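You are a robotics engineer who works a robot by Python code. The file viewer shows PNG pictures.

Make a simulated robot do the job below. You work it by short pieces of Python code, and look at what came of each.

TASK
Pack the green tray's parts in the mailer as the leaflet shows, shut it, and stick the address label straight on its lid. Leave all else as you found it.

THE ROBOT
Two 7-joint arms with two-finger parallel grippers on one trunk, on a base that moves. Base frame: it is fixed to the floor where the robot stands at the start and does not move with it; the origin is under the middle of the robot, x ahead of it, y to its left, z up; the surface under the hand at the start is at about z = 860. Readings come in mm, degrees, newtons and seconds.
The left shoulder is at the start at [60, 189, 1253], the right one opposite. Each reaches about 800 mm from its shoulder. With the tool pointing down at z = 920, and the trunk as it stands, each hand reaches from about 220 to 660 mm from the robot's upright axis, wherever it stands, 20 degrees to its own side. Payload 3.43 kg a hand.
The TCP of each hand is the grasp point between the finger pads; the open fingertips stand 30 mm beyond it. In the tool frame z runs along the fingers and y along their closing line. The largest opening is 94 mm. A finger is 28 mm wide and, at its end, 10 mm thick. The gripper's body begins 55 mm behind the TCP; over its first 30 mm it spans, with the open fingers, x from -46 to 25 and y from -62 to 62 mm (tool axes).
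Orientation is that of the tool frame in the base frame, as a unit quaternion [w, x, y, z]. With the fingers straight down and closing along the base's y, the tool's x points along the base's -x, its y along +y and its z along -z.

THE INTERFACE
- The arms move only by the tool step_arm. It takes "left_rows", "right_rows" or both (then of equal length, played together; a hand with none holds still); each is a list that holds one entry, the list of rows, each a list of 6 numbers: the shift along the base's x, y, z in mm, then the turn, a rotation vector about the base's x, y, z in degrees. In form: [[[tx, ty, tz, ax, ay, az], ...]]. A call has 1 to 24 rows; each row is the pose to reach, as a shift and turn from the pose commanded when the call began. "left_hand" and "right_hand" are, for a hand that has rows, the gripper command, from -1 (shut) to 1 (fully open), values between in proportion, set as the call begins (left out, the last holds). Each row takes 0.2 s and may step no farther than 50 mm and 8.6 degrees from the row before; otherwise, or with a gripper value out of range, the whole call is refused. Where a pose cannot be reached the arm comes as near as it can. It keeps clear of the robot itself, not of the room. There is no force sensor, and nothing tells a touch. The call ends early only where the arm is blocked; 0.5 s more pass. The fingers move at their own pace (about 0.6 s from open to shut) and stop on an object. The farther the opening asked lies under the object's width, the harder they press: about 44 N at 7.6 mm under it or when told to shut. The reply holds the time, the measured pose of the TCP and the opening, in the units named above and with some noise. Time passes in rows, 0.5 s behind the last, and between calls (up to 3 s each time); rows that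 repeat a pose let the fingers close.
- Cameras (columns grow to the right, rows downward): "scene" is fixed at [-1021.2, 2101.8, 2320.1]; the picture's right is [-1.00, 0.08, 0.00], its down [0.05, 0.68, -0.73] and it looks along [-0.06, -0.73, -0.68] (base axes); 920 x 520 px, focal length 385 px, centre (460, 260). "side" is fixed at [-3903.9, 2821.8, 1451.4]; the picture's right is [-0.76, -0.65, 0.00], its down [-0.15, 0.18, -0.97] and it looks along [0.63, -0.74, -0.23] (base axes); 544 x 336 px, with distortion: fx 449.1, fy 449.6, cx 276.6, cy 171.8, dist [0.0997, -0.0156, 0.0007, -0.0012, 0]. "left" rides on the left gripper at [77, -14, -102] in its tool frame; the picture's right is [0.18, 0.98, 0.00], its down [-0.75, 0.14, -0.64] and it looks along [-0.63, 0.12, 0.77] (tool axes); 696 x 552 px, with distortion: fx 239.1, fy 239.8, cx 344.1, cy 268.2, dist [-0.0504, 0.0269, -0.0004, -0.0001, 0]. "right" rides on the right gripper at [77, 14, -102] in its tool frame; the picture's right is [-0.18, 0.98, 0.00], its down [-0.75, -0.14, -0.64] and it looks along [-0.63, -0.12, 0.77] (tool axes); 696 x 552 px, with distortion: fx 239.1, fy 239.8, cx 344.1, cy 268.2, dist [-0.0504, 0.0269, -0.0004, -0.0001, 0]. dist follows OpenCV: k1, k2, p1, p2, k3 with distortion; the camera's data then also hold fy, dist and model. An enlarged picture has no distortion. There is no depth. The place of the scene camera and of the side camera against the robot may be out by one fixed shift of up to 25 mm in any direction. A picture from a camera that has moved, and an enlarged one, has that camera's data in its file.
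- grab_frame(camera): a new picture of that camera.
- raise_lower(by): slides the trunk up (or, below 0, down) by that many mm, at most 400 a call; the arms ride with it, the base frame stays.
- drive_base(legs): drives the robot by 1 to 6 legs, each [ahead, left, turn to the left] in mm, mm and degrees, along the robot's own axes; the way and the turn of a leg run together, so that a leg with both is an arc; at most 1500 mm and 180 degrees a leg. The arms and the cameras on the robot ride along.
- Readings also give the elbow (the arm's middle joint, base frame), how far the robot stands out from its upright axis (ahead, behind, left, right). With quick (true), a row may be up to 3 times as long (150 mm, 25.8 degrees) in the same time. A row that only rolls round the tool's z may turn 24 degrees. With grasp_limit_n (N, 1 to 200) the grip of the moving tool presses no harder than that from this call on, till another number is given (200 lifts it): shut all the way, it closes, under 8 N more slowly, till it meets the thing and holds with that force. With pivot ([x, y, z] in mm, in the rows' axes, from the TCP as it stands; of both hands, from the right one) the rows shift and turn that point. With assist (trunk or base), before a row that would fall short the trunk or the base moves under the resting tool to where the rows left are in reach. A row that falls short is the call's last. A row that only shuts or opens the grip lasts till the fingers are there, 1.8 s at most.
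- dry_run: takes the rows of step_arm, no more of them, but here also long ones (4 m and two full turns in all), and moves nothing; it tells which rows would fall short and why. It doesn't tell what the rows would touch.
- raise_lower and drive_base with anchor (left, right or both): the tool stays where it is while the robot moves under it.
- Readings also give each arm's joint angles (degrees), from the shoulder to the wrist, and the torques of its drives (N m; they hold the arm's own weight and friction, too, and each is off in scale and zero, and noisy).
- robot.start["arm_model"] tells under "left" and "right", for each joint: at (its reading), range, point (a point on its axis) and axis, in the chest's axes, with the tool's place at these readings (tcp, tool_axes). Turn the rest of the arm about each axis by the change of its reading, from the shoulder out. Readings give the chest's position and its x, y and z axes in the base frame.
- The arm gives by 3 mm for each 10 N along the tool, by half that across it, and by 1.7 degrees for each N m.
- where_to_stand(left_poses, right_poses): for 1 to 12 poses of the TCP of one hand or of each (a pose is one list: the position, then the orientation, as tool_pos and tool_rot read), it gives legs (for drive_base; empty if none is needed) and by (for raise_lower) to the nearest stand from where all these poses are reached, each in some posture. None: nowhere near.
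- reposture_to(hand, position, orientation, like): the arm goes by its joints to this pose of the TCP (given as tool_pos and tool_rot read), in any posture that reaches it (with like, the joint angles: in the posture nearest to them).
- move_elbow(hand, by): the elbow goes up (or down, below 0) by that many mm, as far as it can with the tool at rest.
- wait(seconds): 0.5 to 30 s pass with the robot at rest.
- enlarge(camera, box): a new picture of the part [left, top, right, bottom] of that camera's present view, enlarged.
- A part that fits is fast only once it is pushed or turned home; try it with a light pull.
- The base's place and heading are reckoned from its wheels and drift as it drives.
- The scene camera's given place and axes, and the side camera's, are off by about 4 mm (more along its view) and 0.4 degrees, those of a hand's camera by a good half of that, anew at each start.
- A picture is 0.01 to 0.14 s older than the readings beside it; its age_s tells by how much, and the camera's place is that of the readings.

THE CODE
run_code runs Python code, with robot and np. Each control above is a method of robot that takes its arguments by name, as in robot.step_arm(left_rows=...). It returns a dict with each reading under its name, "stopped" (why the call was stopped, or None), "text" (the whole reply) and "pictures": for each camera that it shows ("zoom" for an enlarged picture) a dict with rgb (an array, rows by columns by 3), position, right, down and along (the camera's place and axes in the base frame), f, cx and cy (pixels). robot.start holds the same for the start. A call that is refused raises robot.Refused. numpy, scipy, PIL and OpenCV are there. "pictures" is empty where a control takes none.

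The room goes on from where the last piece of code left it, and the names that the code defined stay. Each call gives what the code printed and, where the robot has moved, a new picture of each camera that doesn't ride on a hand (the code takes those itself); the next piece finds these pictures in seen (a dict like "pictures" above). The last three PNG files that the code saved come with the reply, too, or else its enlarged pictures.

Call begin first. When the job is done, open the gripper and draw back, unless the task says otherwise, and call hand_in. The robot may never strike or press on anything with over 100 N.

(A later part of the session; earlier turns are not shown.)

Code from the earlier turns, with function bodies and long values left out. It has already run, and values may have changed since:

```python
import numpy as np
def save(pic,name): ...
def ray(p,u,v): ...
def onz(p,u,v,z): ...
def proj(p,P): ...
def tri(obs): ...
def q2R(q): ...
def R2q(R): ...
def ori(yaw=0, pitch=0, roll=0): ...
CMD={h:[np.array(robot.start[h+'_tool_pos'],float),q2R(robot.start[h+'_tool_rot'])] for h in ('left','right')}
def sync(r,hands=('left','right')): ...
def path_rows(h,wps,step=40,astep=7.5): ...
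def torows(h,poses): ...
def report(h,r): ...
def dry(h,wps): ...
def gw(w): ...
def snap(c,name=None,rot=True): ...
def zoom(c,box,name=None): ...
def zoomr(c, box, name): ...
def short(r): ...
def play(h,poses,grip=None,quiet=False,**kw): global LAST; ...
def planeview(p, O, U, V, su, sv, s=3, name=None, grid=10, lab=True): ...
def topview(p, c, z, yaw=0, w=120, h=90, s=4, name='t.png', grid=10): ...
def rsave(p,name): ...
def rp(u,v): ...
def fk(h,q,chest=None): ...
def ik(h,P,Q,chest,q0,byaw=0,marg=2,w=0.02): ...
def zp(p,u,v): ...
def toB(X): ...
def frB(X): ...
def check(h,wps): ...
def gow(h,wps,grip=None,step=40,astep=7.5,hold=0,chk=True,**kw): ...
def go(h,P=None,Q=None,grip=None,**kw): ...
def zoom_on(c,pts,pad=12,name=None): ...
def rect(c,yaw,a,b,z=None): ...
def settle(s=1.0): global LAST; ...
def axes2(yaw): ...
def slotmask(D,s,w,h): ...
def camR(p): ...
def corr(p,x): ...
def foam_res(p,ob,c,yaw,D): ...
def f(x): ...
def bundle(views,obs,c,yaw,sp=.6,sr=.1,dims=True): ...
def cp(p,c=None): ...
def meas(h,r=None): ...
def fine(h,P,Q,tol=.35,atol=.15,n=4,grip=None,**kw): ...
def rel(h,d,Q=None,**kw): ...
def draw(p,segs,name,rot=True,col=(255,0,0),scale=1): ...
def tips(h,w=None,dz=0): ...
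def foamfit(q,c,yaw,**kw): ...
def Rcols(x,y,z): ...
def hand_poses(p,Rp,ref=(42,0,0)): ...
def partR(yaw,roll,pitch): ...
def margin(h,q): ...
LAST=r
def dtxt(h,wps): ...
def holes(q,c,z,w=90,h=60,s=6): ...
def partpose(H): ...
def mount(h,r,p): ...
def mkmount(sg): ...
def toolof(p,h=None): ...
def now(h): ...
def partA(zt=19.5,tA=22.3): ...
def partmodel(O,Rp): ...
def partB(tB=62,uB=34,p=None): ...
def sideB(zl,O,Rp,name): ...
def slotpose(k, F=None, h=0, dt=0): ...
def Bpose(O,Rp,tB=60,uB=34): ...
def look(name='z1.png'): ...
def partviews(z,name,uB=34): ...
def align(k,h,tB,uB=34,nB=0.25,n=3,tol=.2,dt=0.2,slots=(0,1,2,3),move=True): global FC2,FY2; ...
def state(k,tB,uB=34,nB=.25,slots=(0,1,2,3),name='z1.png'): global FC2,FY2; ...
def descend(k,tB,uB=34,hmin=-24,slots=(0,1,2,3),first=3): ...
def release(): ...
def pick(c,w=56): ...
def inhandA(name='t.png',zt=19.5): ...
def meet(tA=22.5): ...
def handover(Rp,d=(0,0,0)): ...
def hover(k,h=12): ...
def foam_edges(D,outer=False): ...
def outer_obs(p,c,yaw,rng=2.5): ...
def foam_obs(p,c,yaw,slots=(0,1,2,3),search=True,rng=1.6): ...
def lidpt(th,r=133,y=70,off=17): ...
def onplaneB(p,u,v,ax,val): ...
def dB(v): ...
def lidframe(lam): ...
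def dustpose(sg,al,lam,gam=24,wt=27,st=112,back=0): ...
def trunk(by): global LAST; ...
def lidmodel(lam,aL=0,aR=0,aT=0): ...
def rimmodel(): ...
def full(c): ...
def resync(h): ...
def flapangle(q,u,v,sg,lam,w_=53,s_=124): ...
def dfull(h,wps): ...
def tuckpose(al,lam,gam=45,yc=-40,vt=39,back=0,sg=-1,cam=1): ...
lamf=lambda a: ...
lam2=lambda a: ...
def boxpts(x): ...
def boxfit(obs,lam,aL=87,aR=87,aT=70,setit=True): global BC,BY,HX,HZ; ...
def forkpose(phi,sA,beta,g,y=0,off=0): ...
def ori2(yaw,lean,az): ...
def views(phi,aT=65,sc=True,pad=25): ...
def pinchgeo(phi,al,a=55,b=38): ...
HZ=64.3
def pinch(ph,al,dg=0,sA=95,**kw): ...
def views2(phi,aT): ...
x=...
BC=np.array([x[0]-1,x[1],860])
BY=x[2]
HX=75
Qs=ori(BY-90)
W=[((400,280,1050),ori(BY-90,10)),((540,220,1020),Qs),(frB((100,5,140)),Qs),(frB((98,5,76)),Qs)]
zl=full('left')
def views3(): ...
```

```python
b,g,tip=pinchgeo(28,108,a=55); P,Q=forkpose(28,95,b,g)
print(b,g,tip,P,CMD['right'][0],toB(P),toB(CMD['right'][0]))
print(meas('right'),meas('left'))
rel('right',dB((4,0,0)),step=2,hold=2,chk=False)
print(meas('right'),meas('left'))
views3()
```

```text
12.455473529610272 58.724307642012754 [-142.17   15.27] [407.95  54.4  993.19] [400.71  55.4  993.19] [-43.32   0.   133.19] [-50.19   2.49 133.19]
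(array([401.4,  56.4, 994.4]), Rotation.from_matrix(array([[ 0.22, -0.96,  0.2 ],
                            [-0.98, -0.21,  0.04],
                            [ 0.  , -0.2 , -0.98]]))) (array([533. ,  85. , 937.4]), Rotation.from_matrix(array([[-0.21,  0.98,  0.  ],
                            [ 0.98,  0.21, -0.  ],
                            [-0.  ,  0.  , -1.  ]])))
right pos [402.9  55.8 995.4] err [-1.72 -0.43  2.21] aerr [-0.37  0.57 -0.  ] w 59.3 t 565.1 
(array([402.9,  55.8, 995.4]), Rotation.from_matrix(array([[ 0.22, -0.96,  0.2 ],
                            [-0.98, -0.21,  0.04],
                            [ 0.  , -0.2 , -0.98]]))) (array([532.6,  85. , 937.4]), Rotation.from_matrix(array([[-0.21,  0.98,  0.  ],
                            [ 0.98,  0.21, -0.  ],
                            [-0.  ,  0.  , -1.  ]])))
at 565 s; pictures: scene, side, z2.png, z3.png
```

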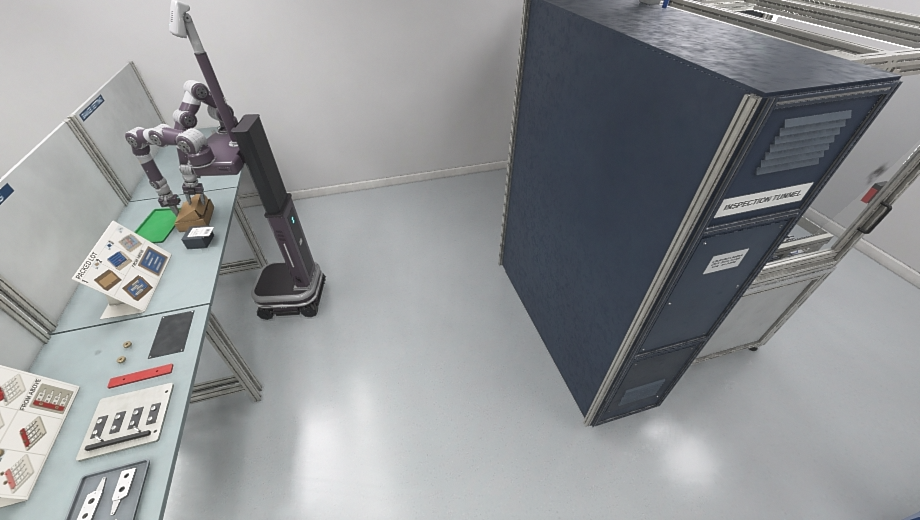

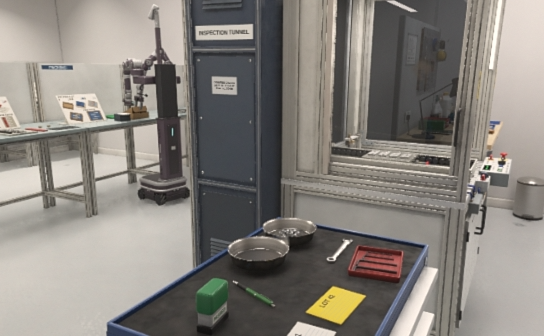

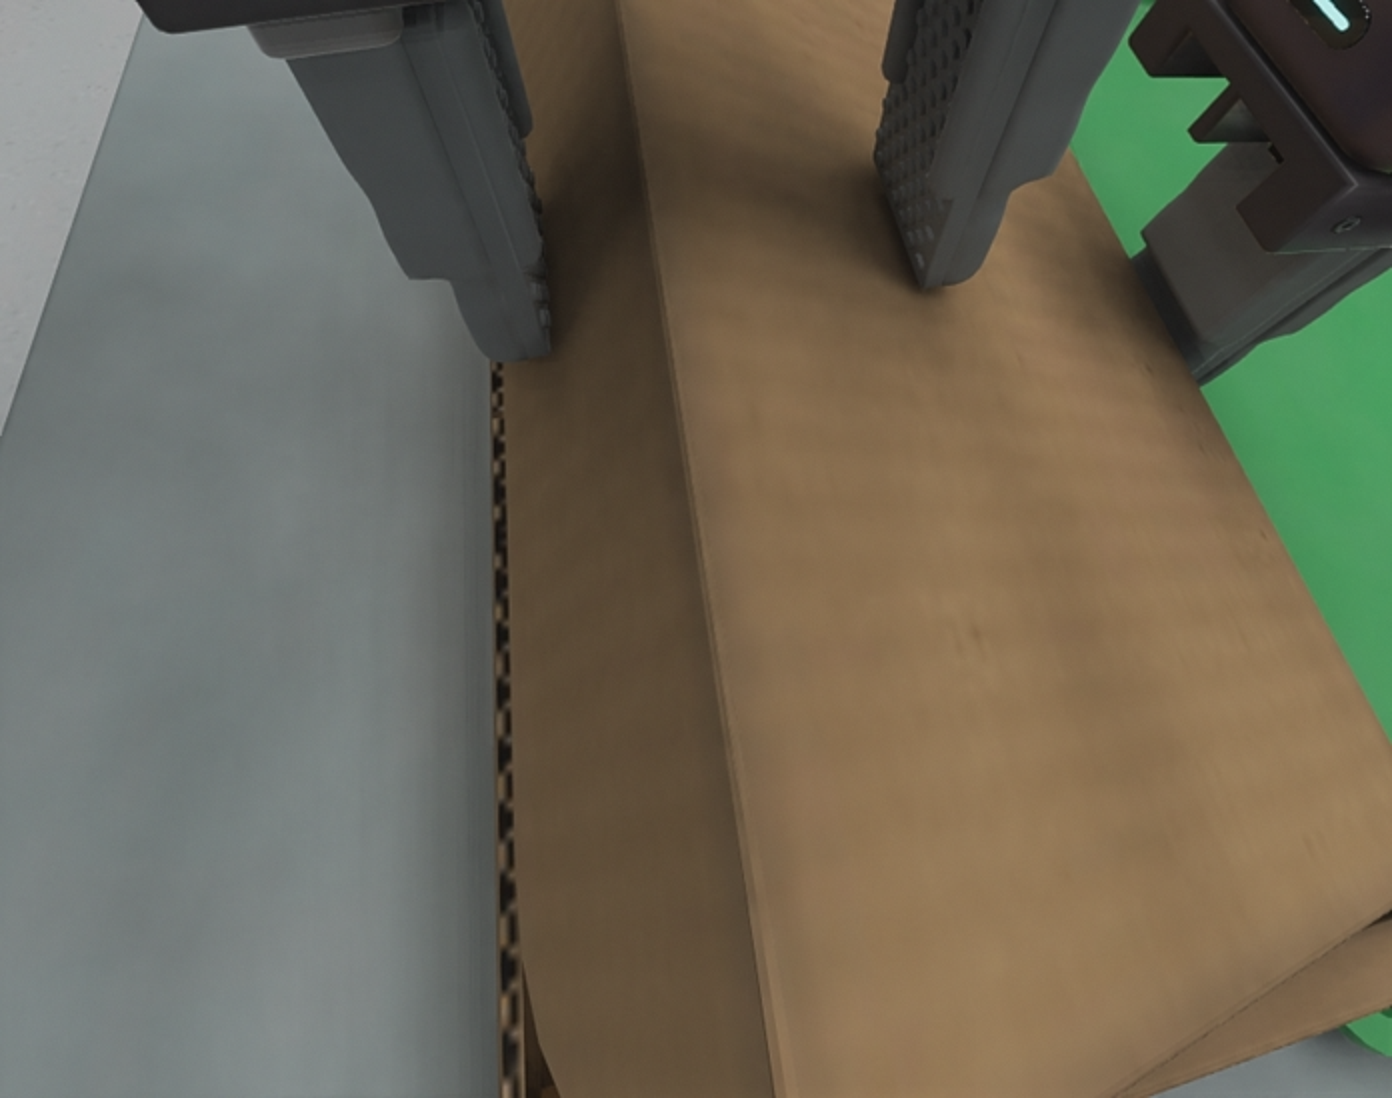

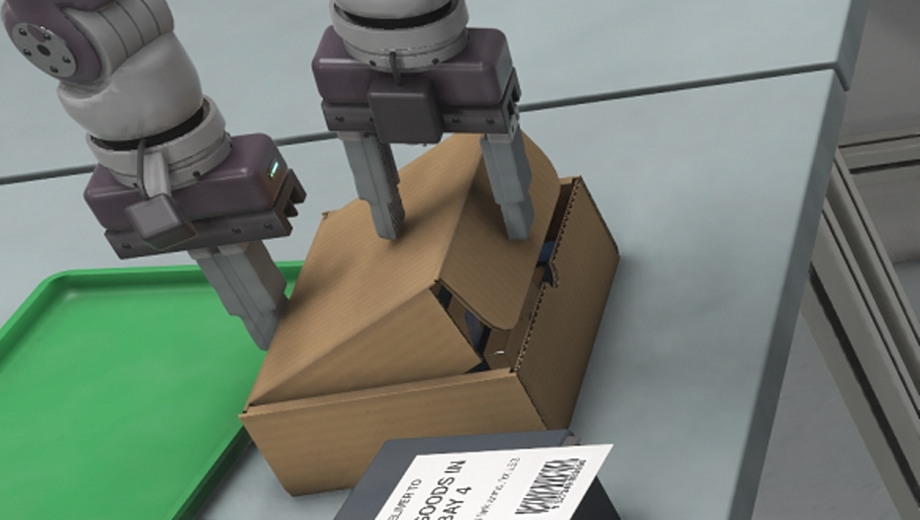

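```python
from scipy.spatial.transform import Rotation as Rot
def swing(h,dphi,n=2,**kw):
    # rotate the commanded pose about the hinge so that the lid closes by dphi
    H=frB((HX,0,HZ)); ax=dB((0,1,0))
    P,Q=CMD[h]; w=[]
    for k in range(1,n+1):
        R=Rot.from_rotvec(-ax*np.radians(dphi*k/n))
        w.append((H+R.apply(P-H),R*Q))
    print('to',toB(w[-1][0]))
    return gow(h,w,step=3,astep=1.5,hold=2,**kw)
H=frB((HX,0,HZ)); R=Rot.from_rotvec(-dB((0,1,0))*np.radians(4)); print(toB(H+R.apply(CMD['right'][0]-H)),toB(CMD['right'][0]))
rel('right',dB((2.5,0,0)),step=2,hold=2,chk=False)
views3()
```

```text
[-50.7    2.49 124.56] [-46.19   2.49 133.19]
right pos [405.5  57.3 995.1] err [-1.56  0.54  1.91] aerr [-0.4   0.74  0.07] w 59.3 t 566.0
at 566 s; pictures: scene, side, z2.png, z3.png
```

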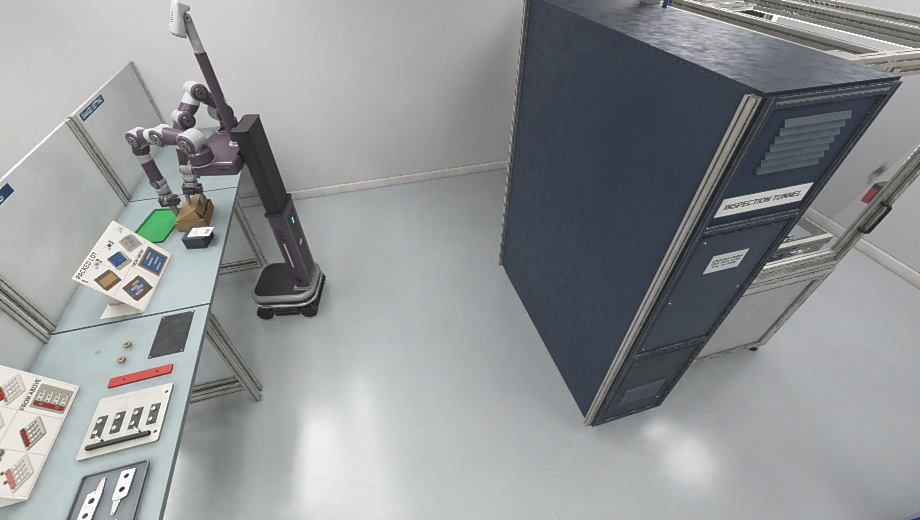

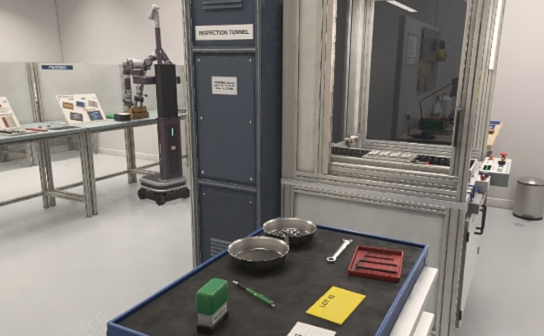

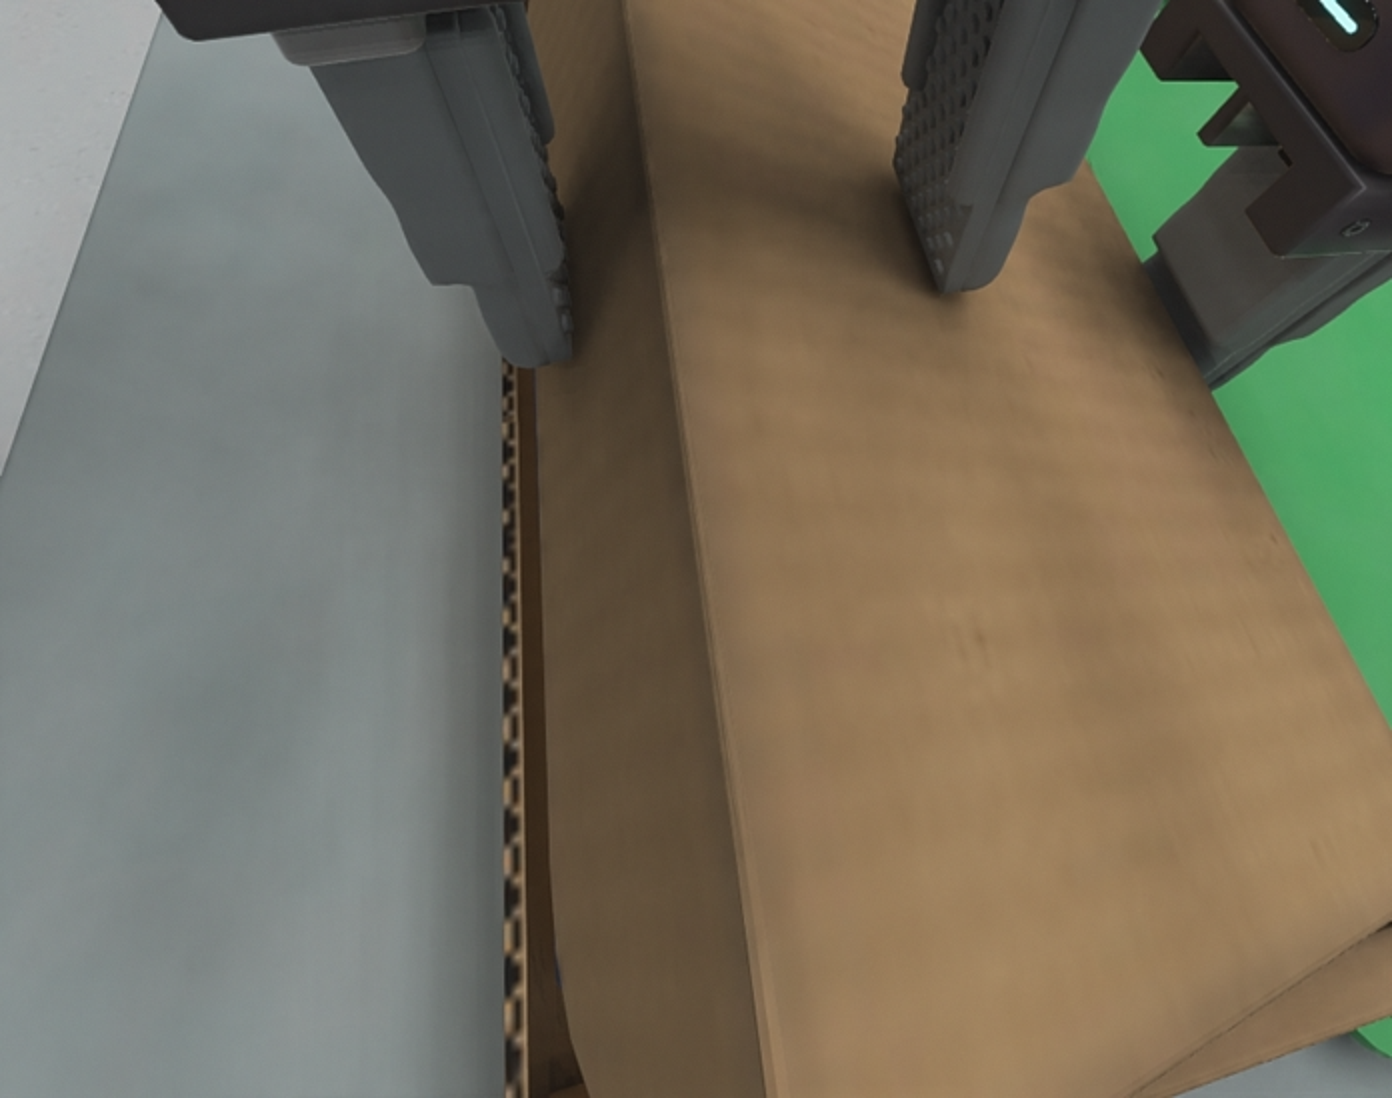

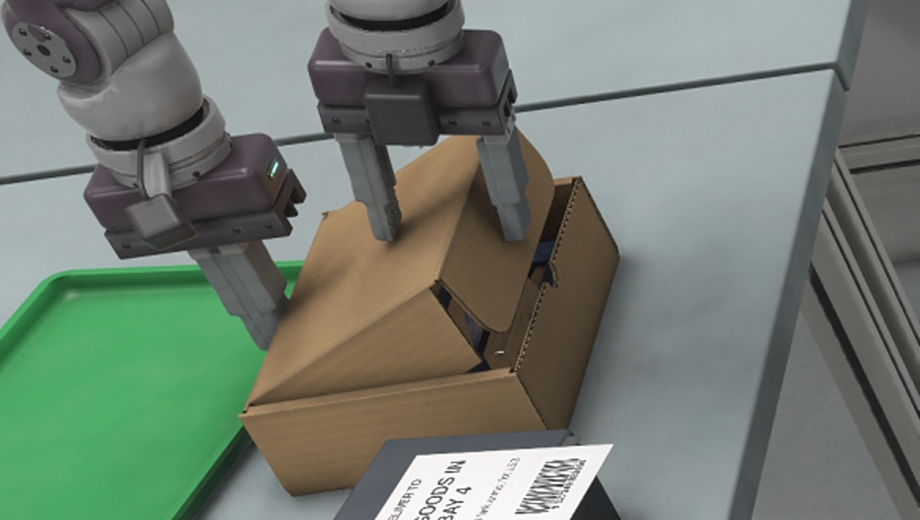

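```python
swing('right',7,n=4)
views3()
```

```text
to [-51.2    2.49 118.21]
right pos [399.9  56.3 980. ] err [0.18 1.12 1.79] aerr [-0.26  0.52  0.01] w 59.3 t 568.1
at 568 s; pictures: scene, side, z2.png, z3.png
```

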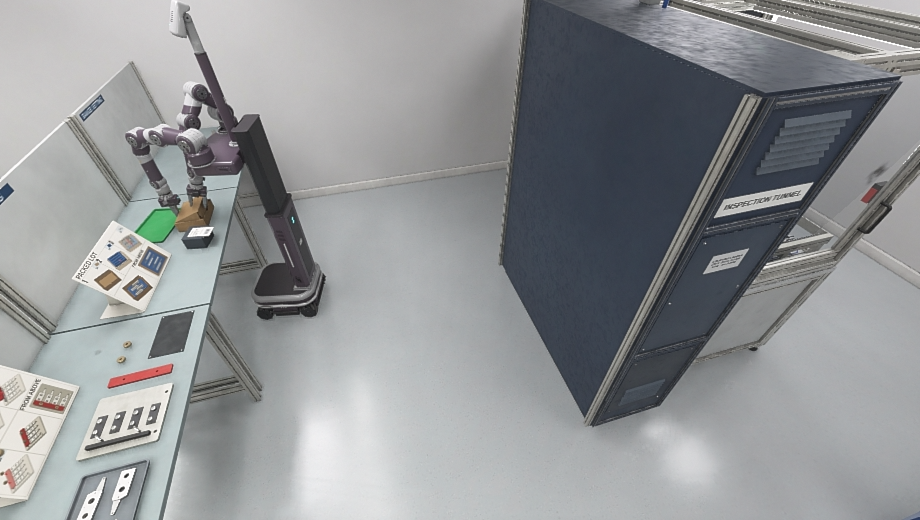

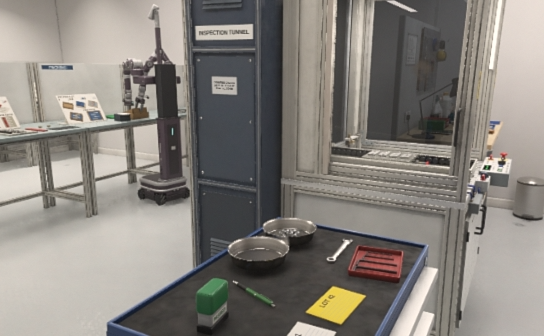

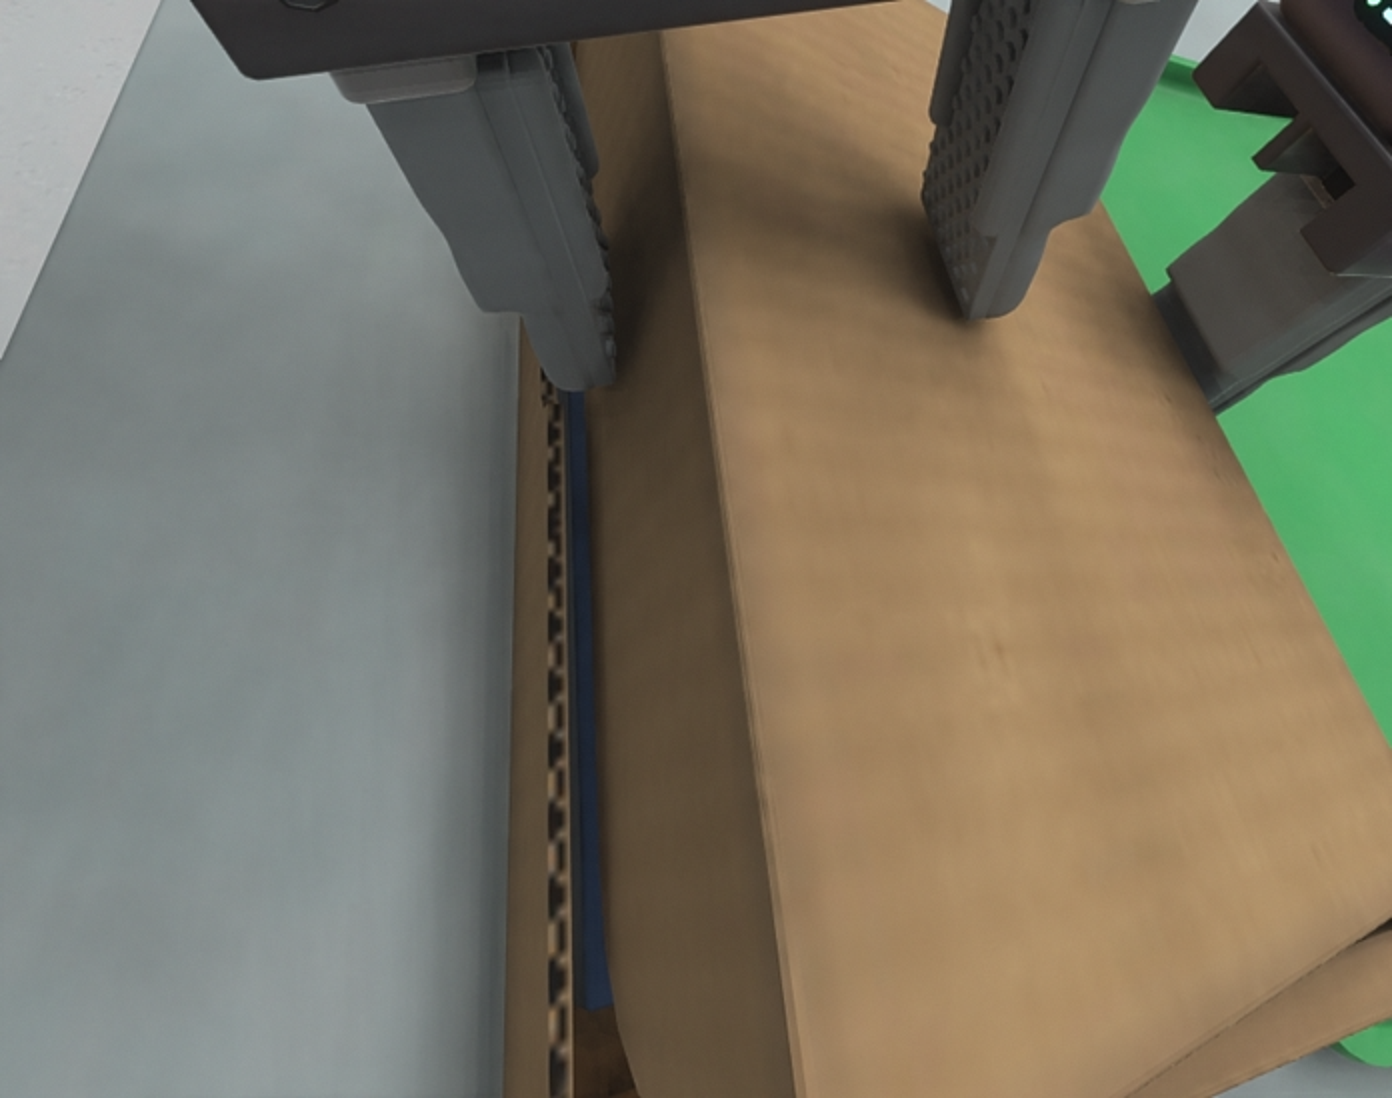

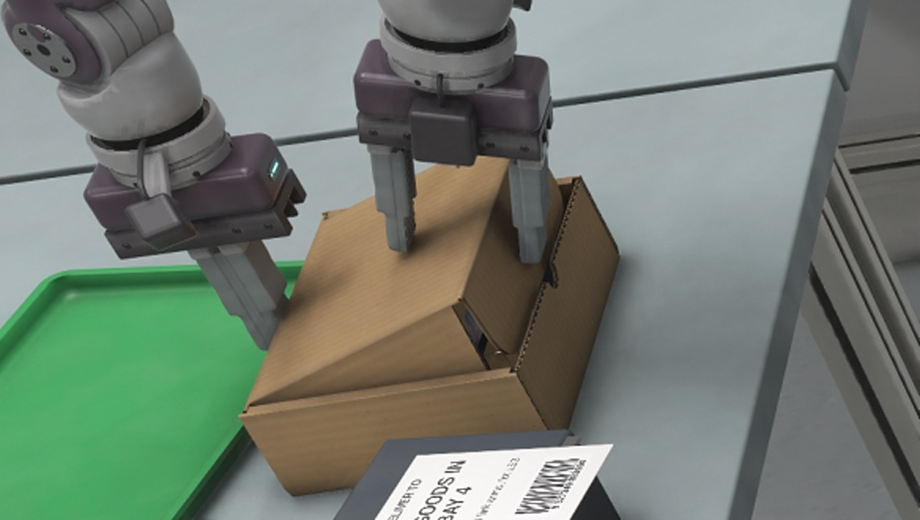

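```python
def tipsB(h,w):
    P,Q=now(h); return [toB(P+Q.apply([0,s*w/2,30])) for s in (1,-1)],[toB(P+Q.apply([0,s*(w/2+10),30])) for s in (1,-1)]
print(tipsB('right',59.3))
swing('right',3.5,n=2)
print(tipsB('right',59.3))
views3()
```

```text
([array([-69.51,   1.08,  82.51]), array([-13.44,   1.59, 101.8 ])], [array([-78.96,   0.99,  79.26]), array([ -3.98,   1.68, 105.05])])
to [-54.26   2.49 110.4 ]
right pos [395.1  55.6 971.2] err [-1.63  1.06  0.8 ] aerr [-0.53  0.43  0.02] w 59.3 t 570.0 
([array([-71.24,   1.52,  72.39]), array([-16.43,   2.13,  95.01])], [array([-80.49,   1.42,  68.58]), array([-7.18,  2.23, 98.82])])
at 570 s; pictures: scene, side, z2.png, z3.png
```

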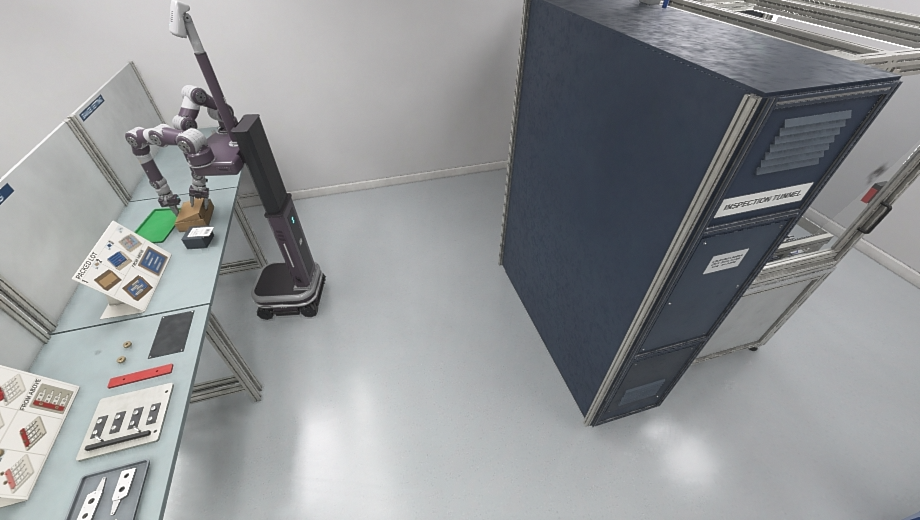

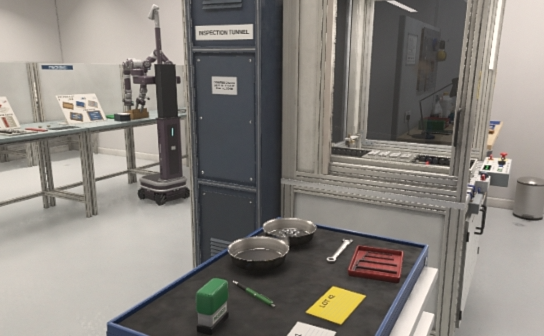

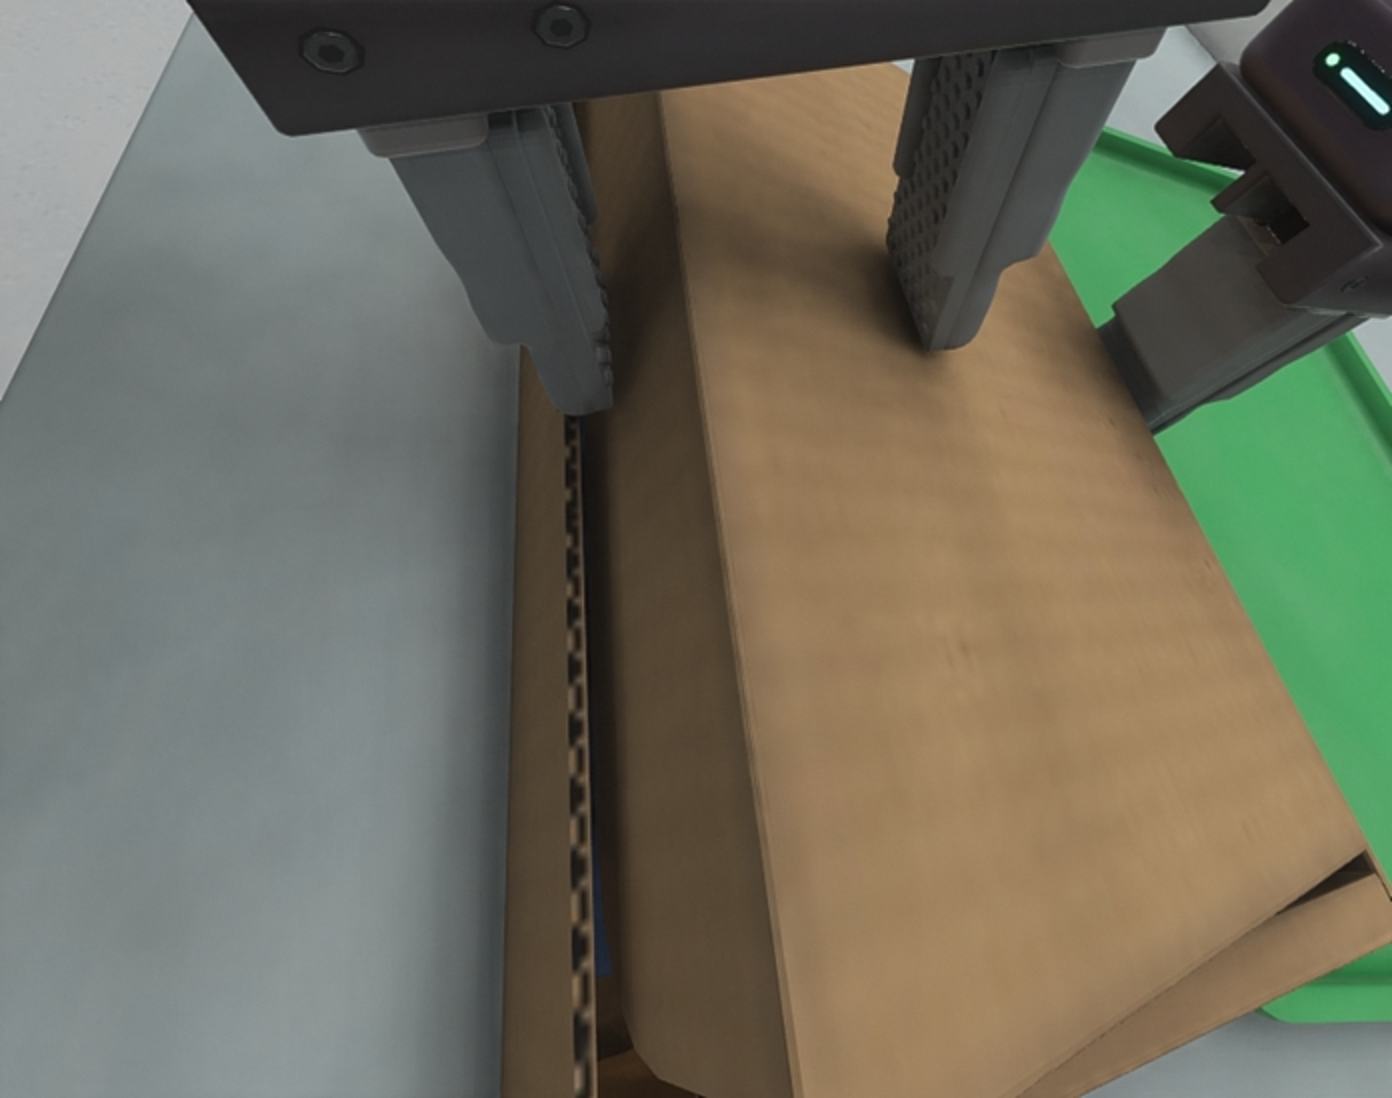

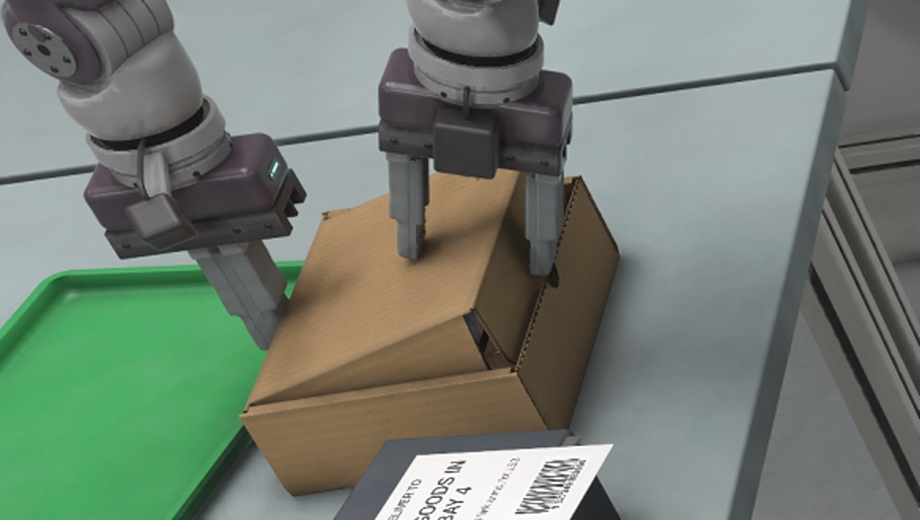

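```python
P,Q=CMD['right']
A=P+Q.apply([0,-59.3/2,30]); print(toB(A))
ax=dB((0,1,0)); w=[]
for k in range(1,5):
    R=Rot.from_rotvec(ax*np.radians(5*k)); w.append((A+R.apply(P-A),R*Q))
print([toB(p+q.apply([0,59.3/2,30])) for p,q in w])
gow('right',w,step=4,astep=2.5,hold=2)
print(tipsB('right',59.3))
views3()
```

```text
[-15.26   2.77  94.34]
[array([-71.67,   2.31,  76.06]), array([-73.05,   2.31,  81.05]), array([-73.99,   2.31,  86.13]), array([-74.48,   2.31,  91.28])]
right pos [403.7  56.3 984.1] err [-0.7   0.11  1.33] aerr [0.15 0.11 0.38] w 59.0 t 573.3 
([array([-73.45,   0.98,  91.88]), array([-14.23,   1.76,  94.94])], [array([-83.44,   0.85,  91.37]), array([-4.25,  1.89, 95.45])])
at 573 s; pictures: scene, side, z2.png, z3.png
```

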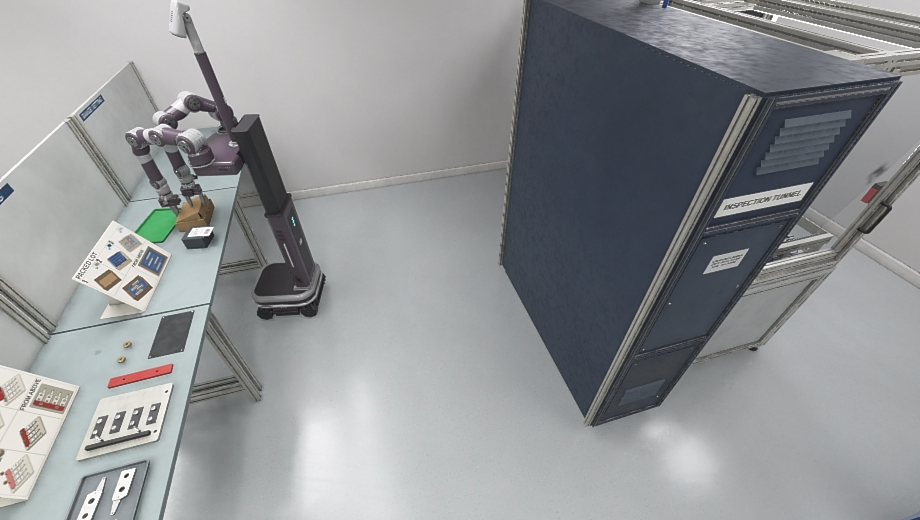

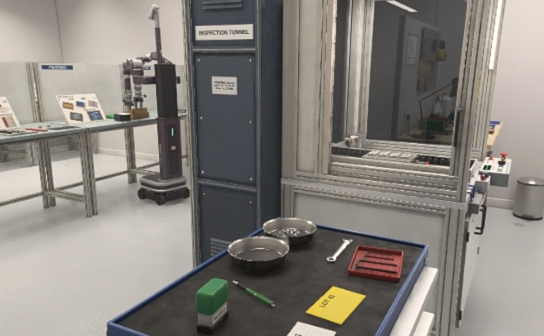

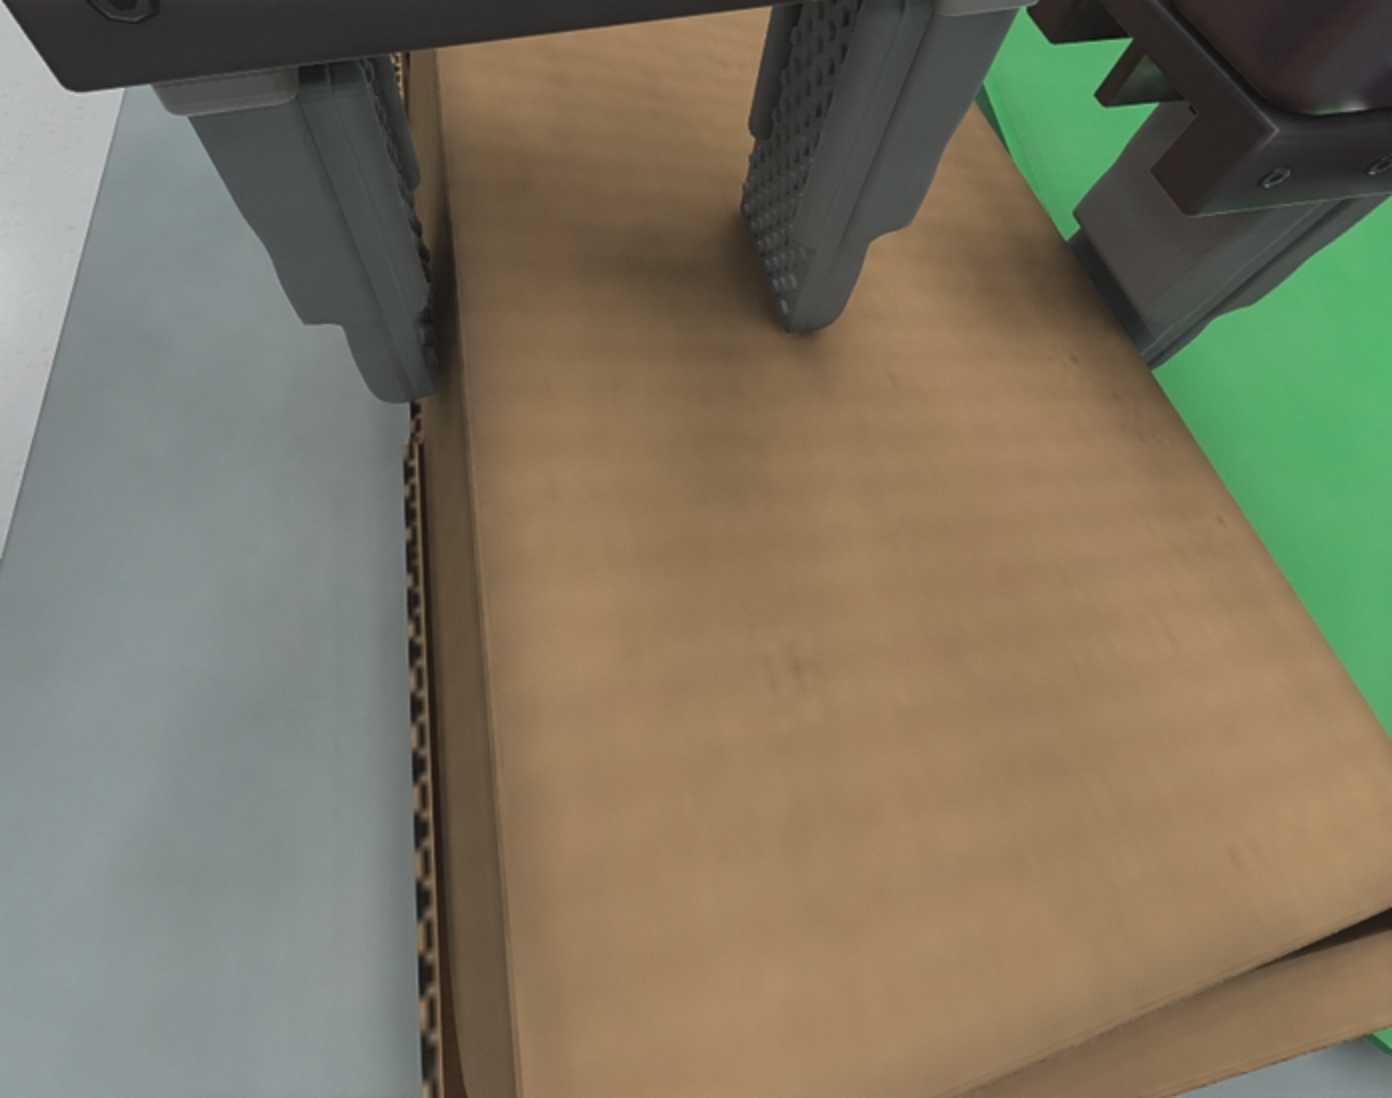

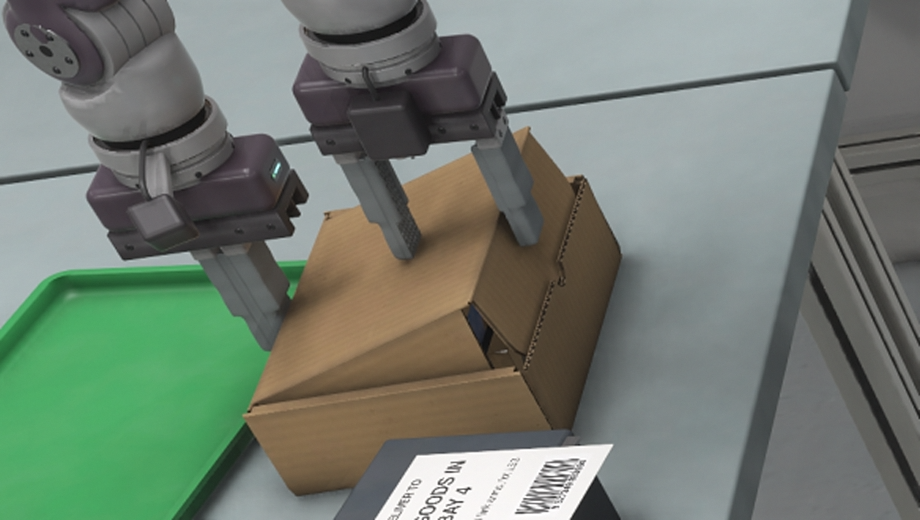

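```python
P,Q=CMD['right']
A=P+Q.apply([0,-59.3/2,30]); print(toB(A))
G=76
def forkat(Ab,Q,g): return frB(Ab)-Q.apply([0,-g/2,30])
Ab=toB(A)
go('right',forkat(Ab+np.array([-1,0,-2]),Q,G),Q,grip=gw(G),step=5,hold=2)
w=[(forkat(np.array([75-96*np.cos(np.radians(p)),2.5,65+96*np.sin(np.radians(p))]),Q,G),Q) for p in (14,11,8)]
gow('right',w,step=3,hold=2)
print(tipsB('right',G))
views3()
```

```text
[-15.26   2.77  94.34]
right pos [403.8  56.  984.3] err [8.52 1.83 3.96] aerr [0.06 0.18 0.37] w 75.9 t 573.9 STOP stopped in row 1 (left hand): the arm was blocked; the commanded pose is now the measured one
time: 573.9
left_tool_pos: [531.7, 86.4, 935.4]
left_tool_rot: [0.0, 0.63, 0.777, -0.002]
left_gripper_width: 0.0
left_joint angles: [-16.0, 84.0, 3.4, 89.3, 1.7, 3.4, -63.6]
left_joint torques: [-0.23, -13.45, -4.63, -0.11, -0.1, 0.45, 0.05]
left_elbow: [479.4, 101.7, 1411.1]
right_tool_pos: [403.8, 56.0, 984.3]
right_tool_rot: [-0.02, 0.782, -0.623, 0.014]
right_gripper_width: 75.9
right_joint angles: [-48.1, 53.8, 43.8, 80.3, -102.7, 1.6, 47.8]
right_joint torques: [-0.36, -12.15, -6.62, -0.44, 0.06, 0.08, -0.05]
right_elbow: [362.8, 17.3, 1459.9]
right joints allow a turn about the tool's z of: [220.0, -20.0]
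trunk travel left (down, up): [-992.0, -2.0]
robot x, y, heading: [115.7, -3.1, -0.0]
stands out: [468.0, 237.0, 271.0, 281.0]
chest position: [117.0, 0.1, 1420.3]
chest axes: [[1.0, -0.0009, -0.002], [0.0009, 1.0, -0.0005], [0.002, 0.0005, 1.0]]
stopped in row 1 (left hand): the arm was blocked; the commanded pose is now the measured one
Traceback (most recent call last):
  File "code117", line 6, in <module>
    go('right',forkat(Ab+np.array([-1,0,-2]),Q,G),Q,grip=gw(G),step=5,hold=2)
    ~~^^^^^^^^^^^^^^^^^^^^^^^^^^^^^^^^^^^^^^^^^^^^^^^^^^^^^^^^^^^^^^^^^^^^^^^
  File "code20", line 11, in go
    def go(h,P=None,Q=None,grip=None,**kw): return gow(h,[(P,Q)],grip,**kw)
                                                   ~~~^^^^^^^^^^^^^^^^^^^^^
  File "code20", line 10, in gow
    return play(h,ps,grip,**kw)
  File "code9", line 12, in play
    report(h,r); print(r['text']); sync(r,[h]); raise RuntimeError('move fell short')
                                                ^^^^^^^^^^^^^^^^^^^^^^^^^^^^^^^^^^^^^
RuntimeError: move fell short
at 574 s; pictures: scene, side
```

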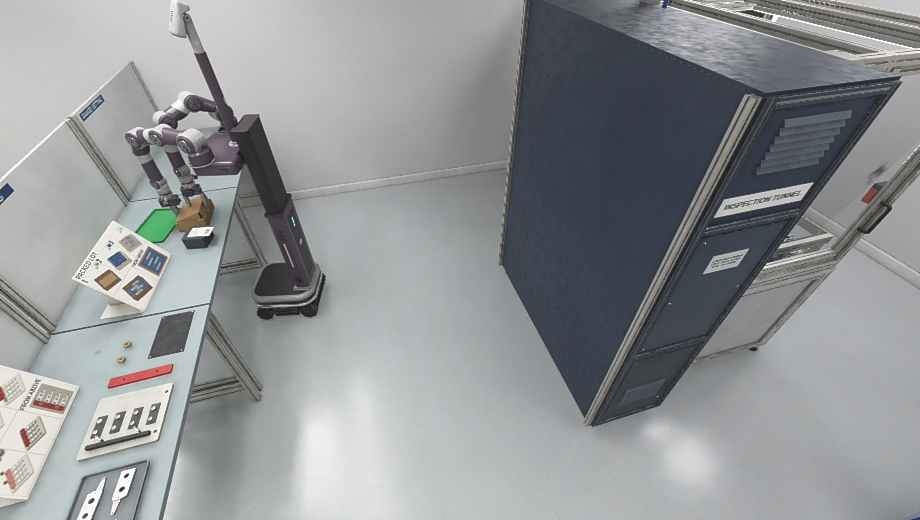

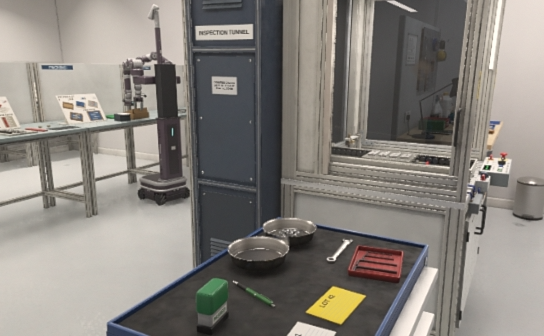

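```python
zoom('scene',[115,70,265,235],'z1.png'); zoom('side',[105,40,190,130],'z2.png'); zoom('scene',[170,180,225,235],'z3.png')
```

```text
at 574 s; pictures: z1.png, z2.png, z3.png
```

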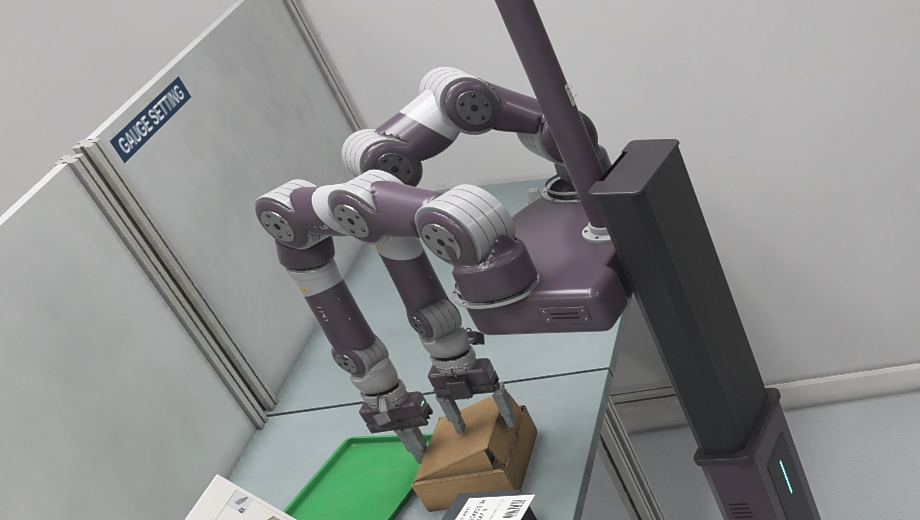

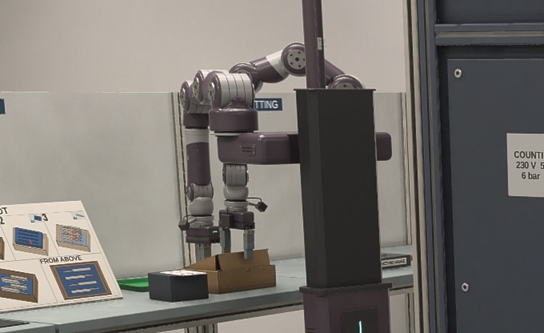

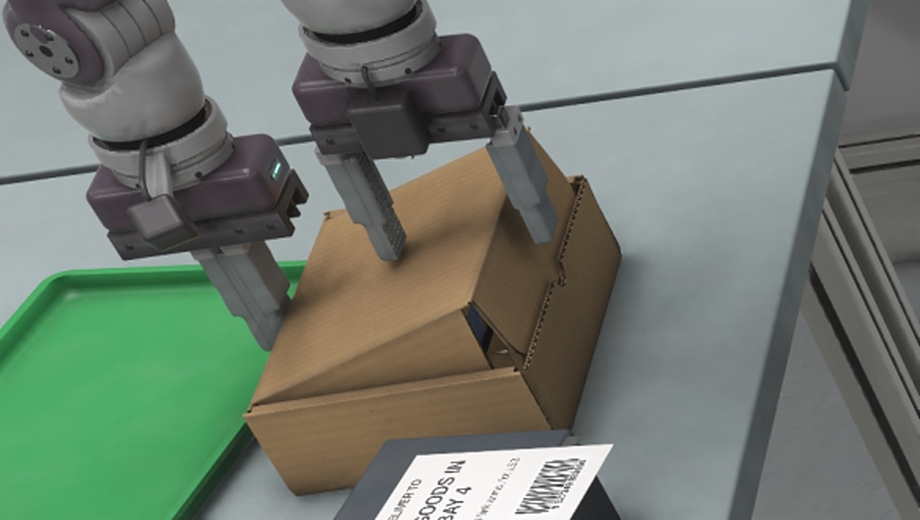

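```python
settle(0.5); resync('left'); resync('right'); print(CMD['left'][0],CMD['right'][0])
Q=CMD['left'][1]; P=CMD['left'][0]
w=[(P+dB((10,4,0)),Q),(P+dB((14,30,15)),Q),(P+dB((14,90,60)),Q)]
print(dtxt('left',w) if 'dtxt' in globals() else '')
gow('left',w,step=10,hold=1)
print(LAST['left_elbow'],LAST['right_elbow'],LAST['chest position'])
zoom('scene',[115,70,265,235],'z1.png'); zoom('scene',[170,180,225,235],'z3.png')
```

```text
[531.11  85.45 936.01] [405.76  54.79 983.63]
every row is in reach
left pos [525.9 178.4 997.3] err [-0.04  2.01  1.29] aerr [ 0.08  0.17 -0.15] w 0.0 t 577.6 
[485.3, 179.3, 1476.3] [360.3, 19.6, 1458.0] [118.4, 1.0, 1419.7]
at 578 s; pictures: scene, side, z1.png, z3.png
```

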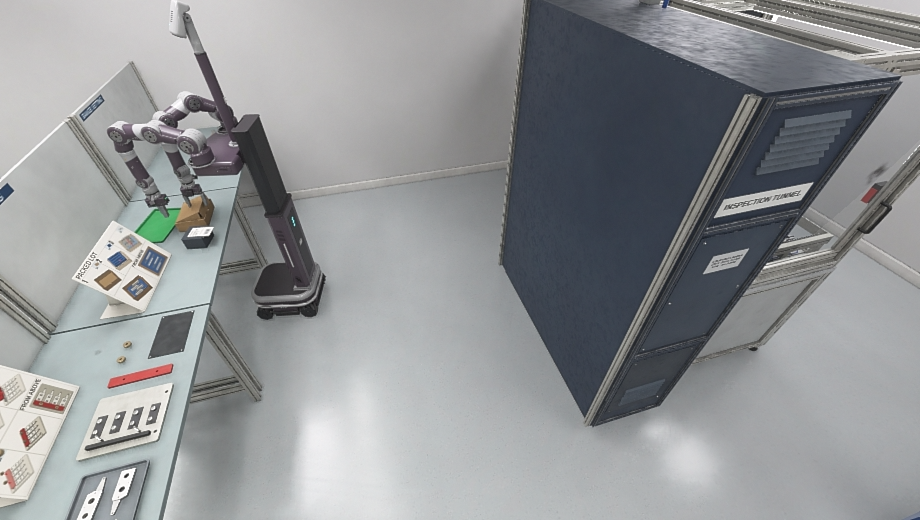

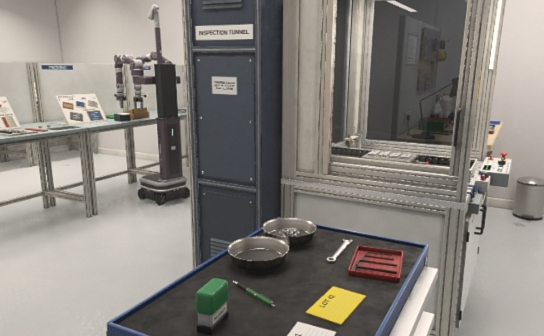

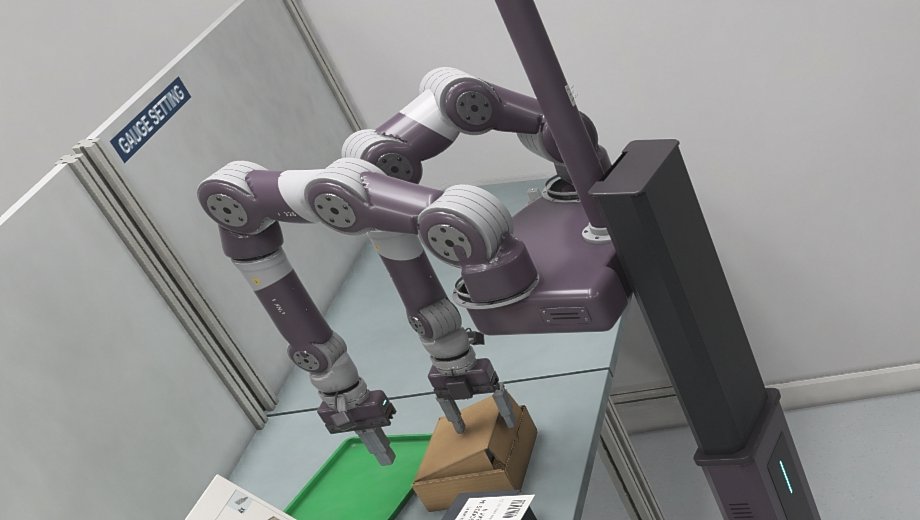

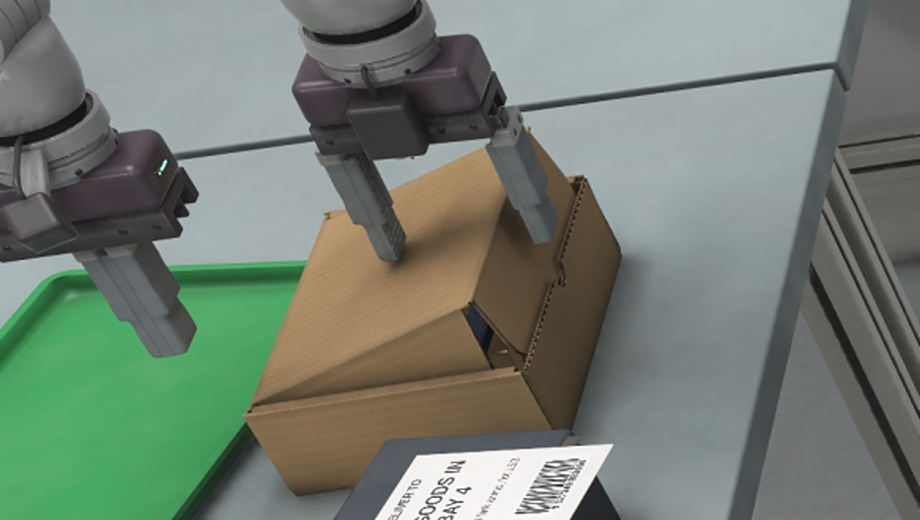

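```python
Q=CMD['right'][1]
w=[(forkat(np.array([73-96*np.cos(np.radians(p)),2.5,65+96*np.sin(np.radians(p))]),Q,G),Q) for p in (19,14,11,8)]
gow('right',w,step=3,hold=2)
print(tipsB('right',G))
views3()
```

```text
right pos [387.7  53.4 969.7] err [-2.07  1.02  3.29] aerr [-0.2  -0.02  0.05] w 76.2 t 580.3 
([array([-97.43,   3.18,  78.06]), array([-21.54,   4.26,  82.07])], [array([-107.41,    3.04,   77.53]), array([-11.56,   4.4 ,  82.6 ])])
at 580 s; pictures: scene, side, z2.png, z3.png
```

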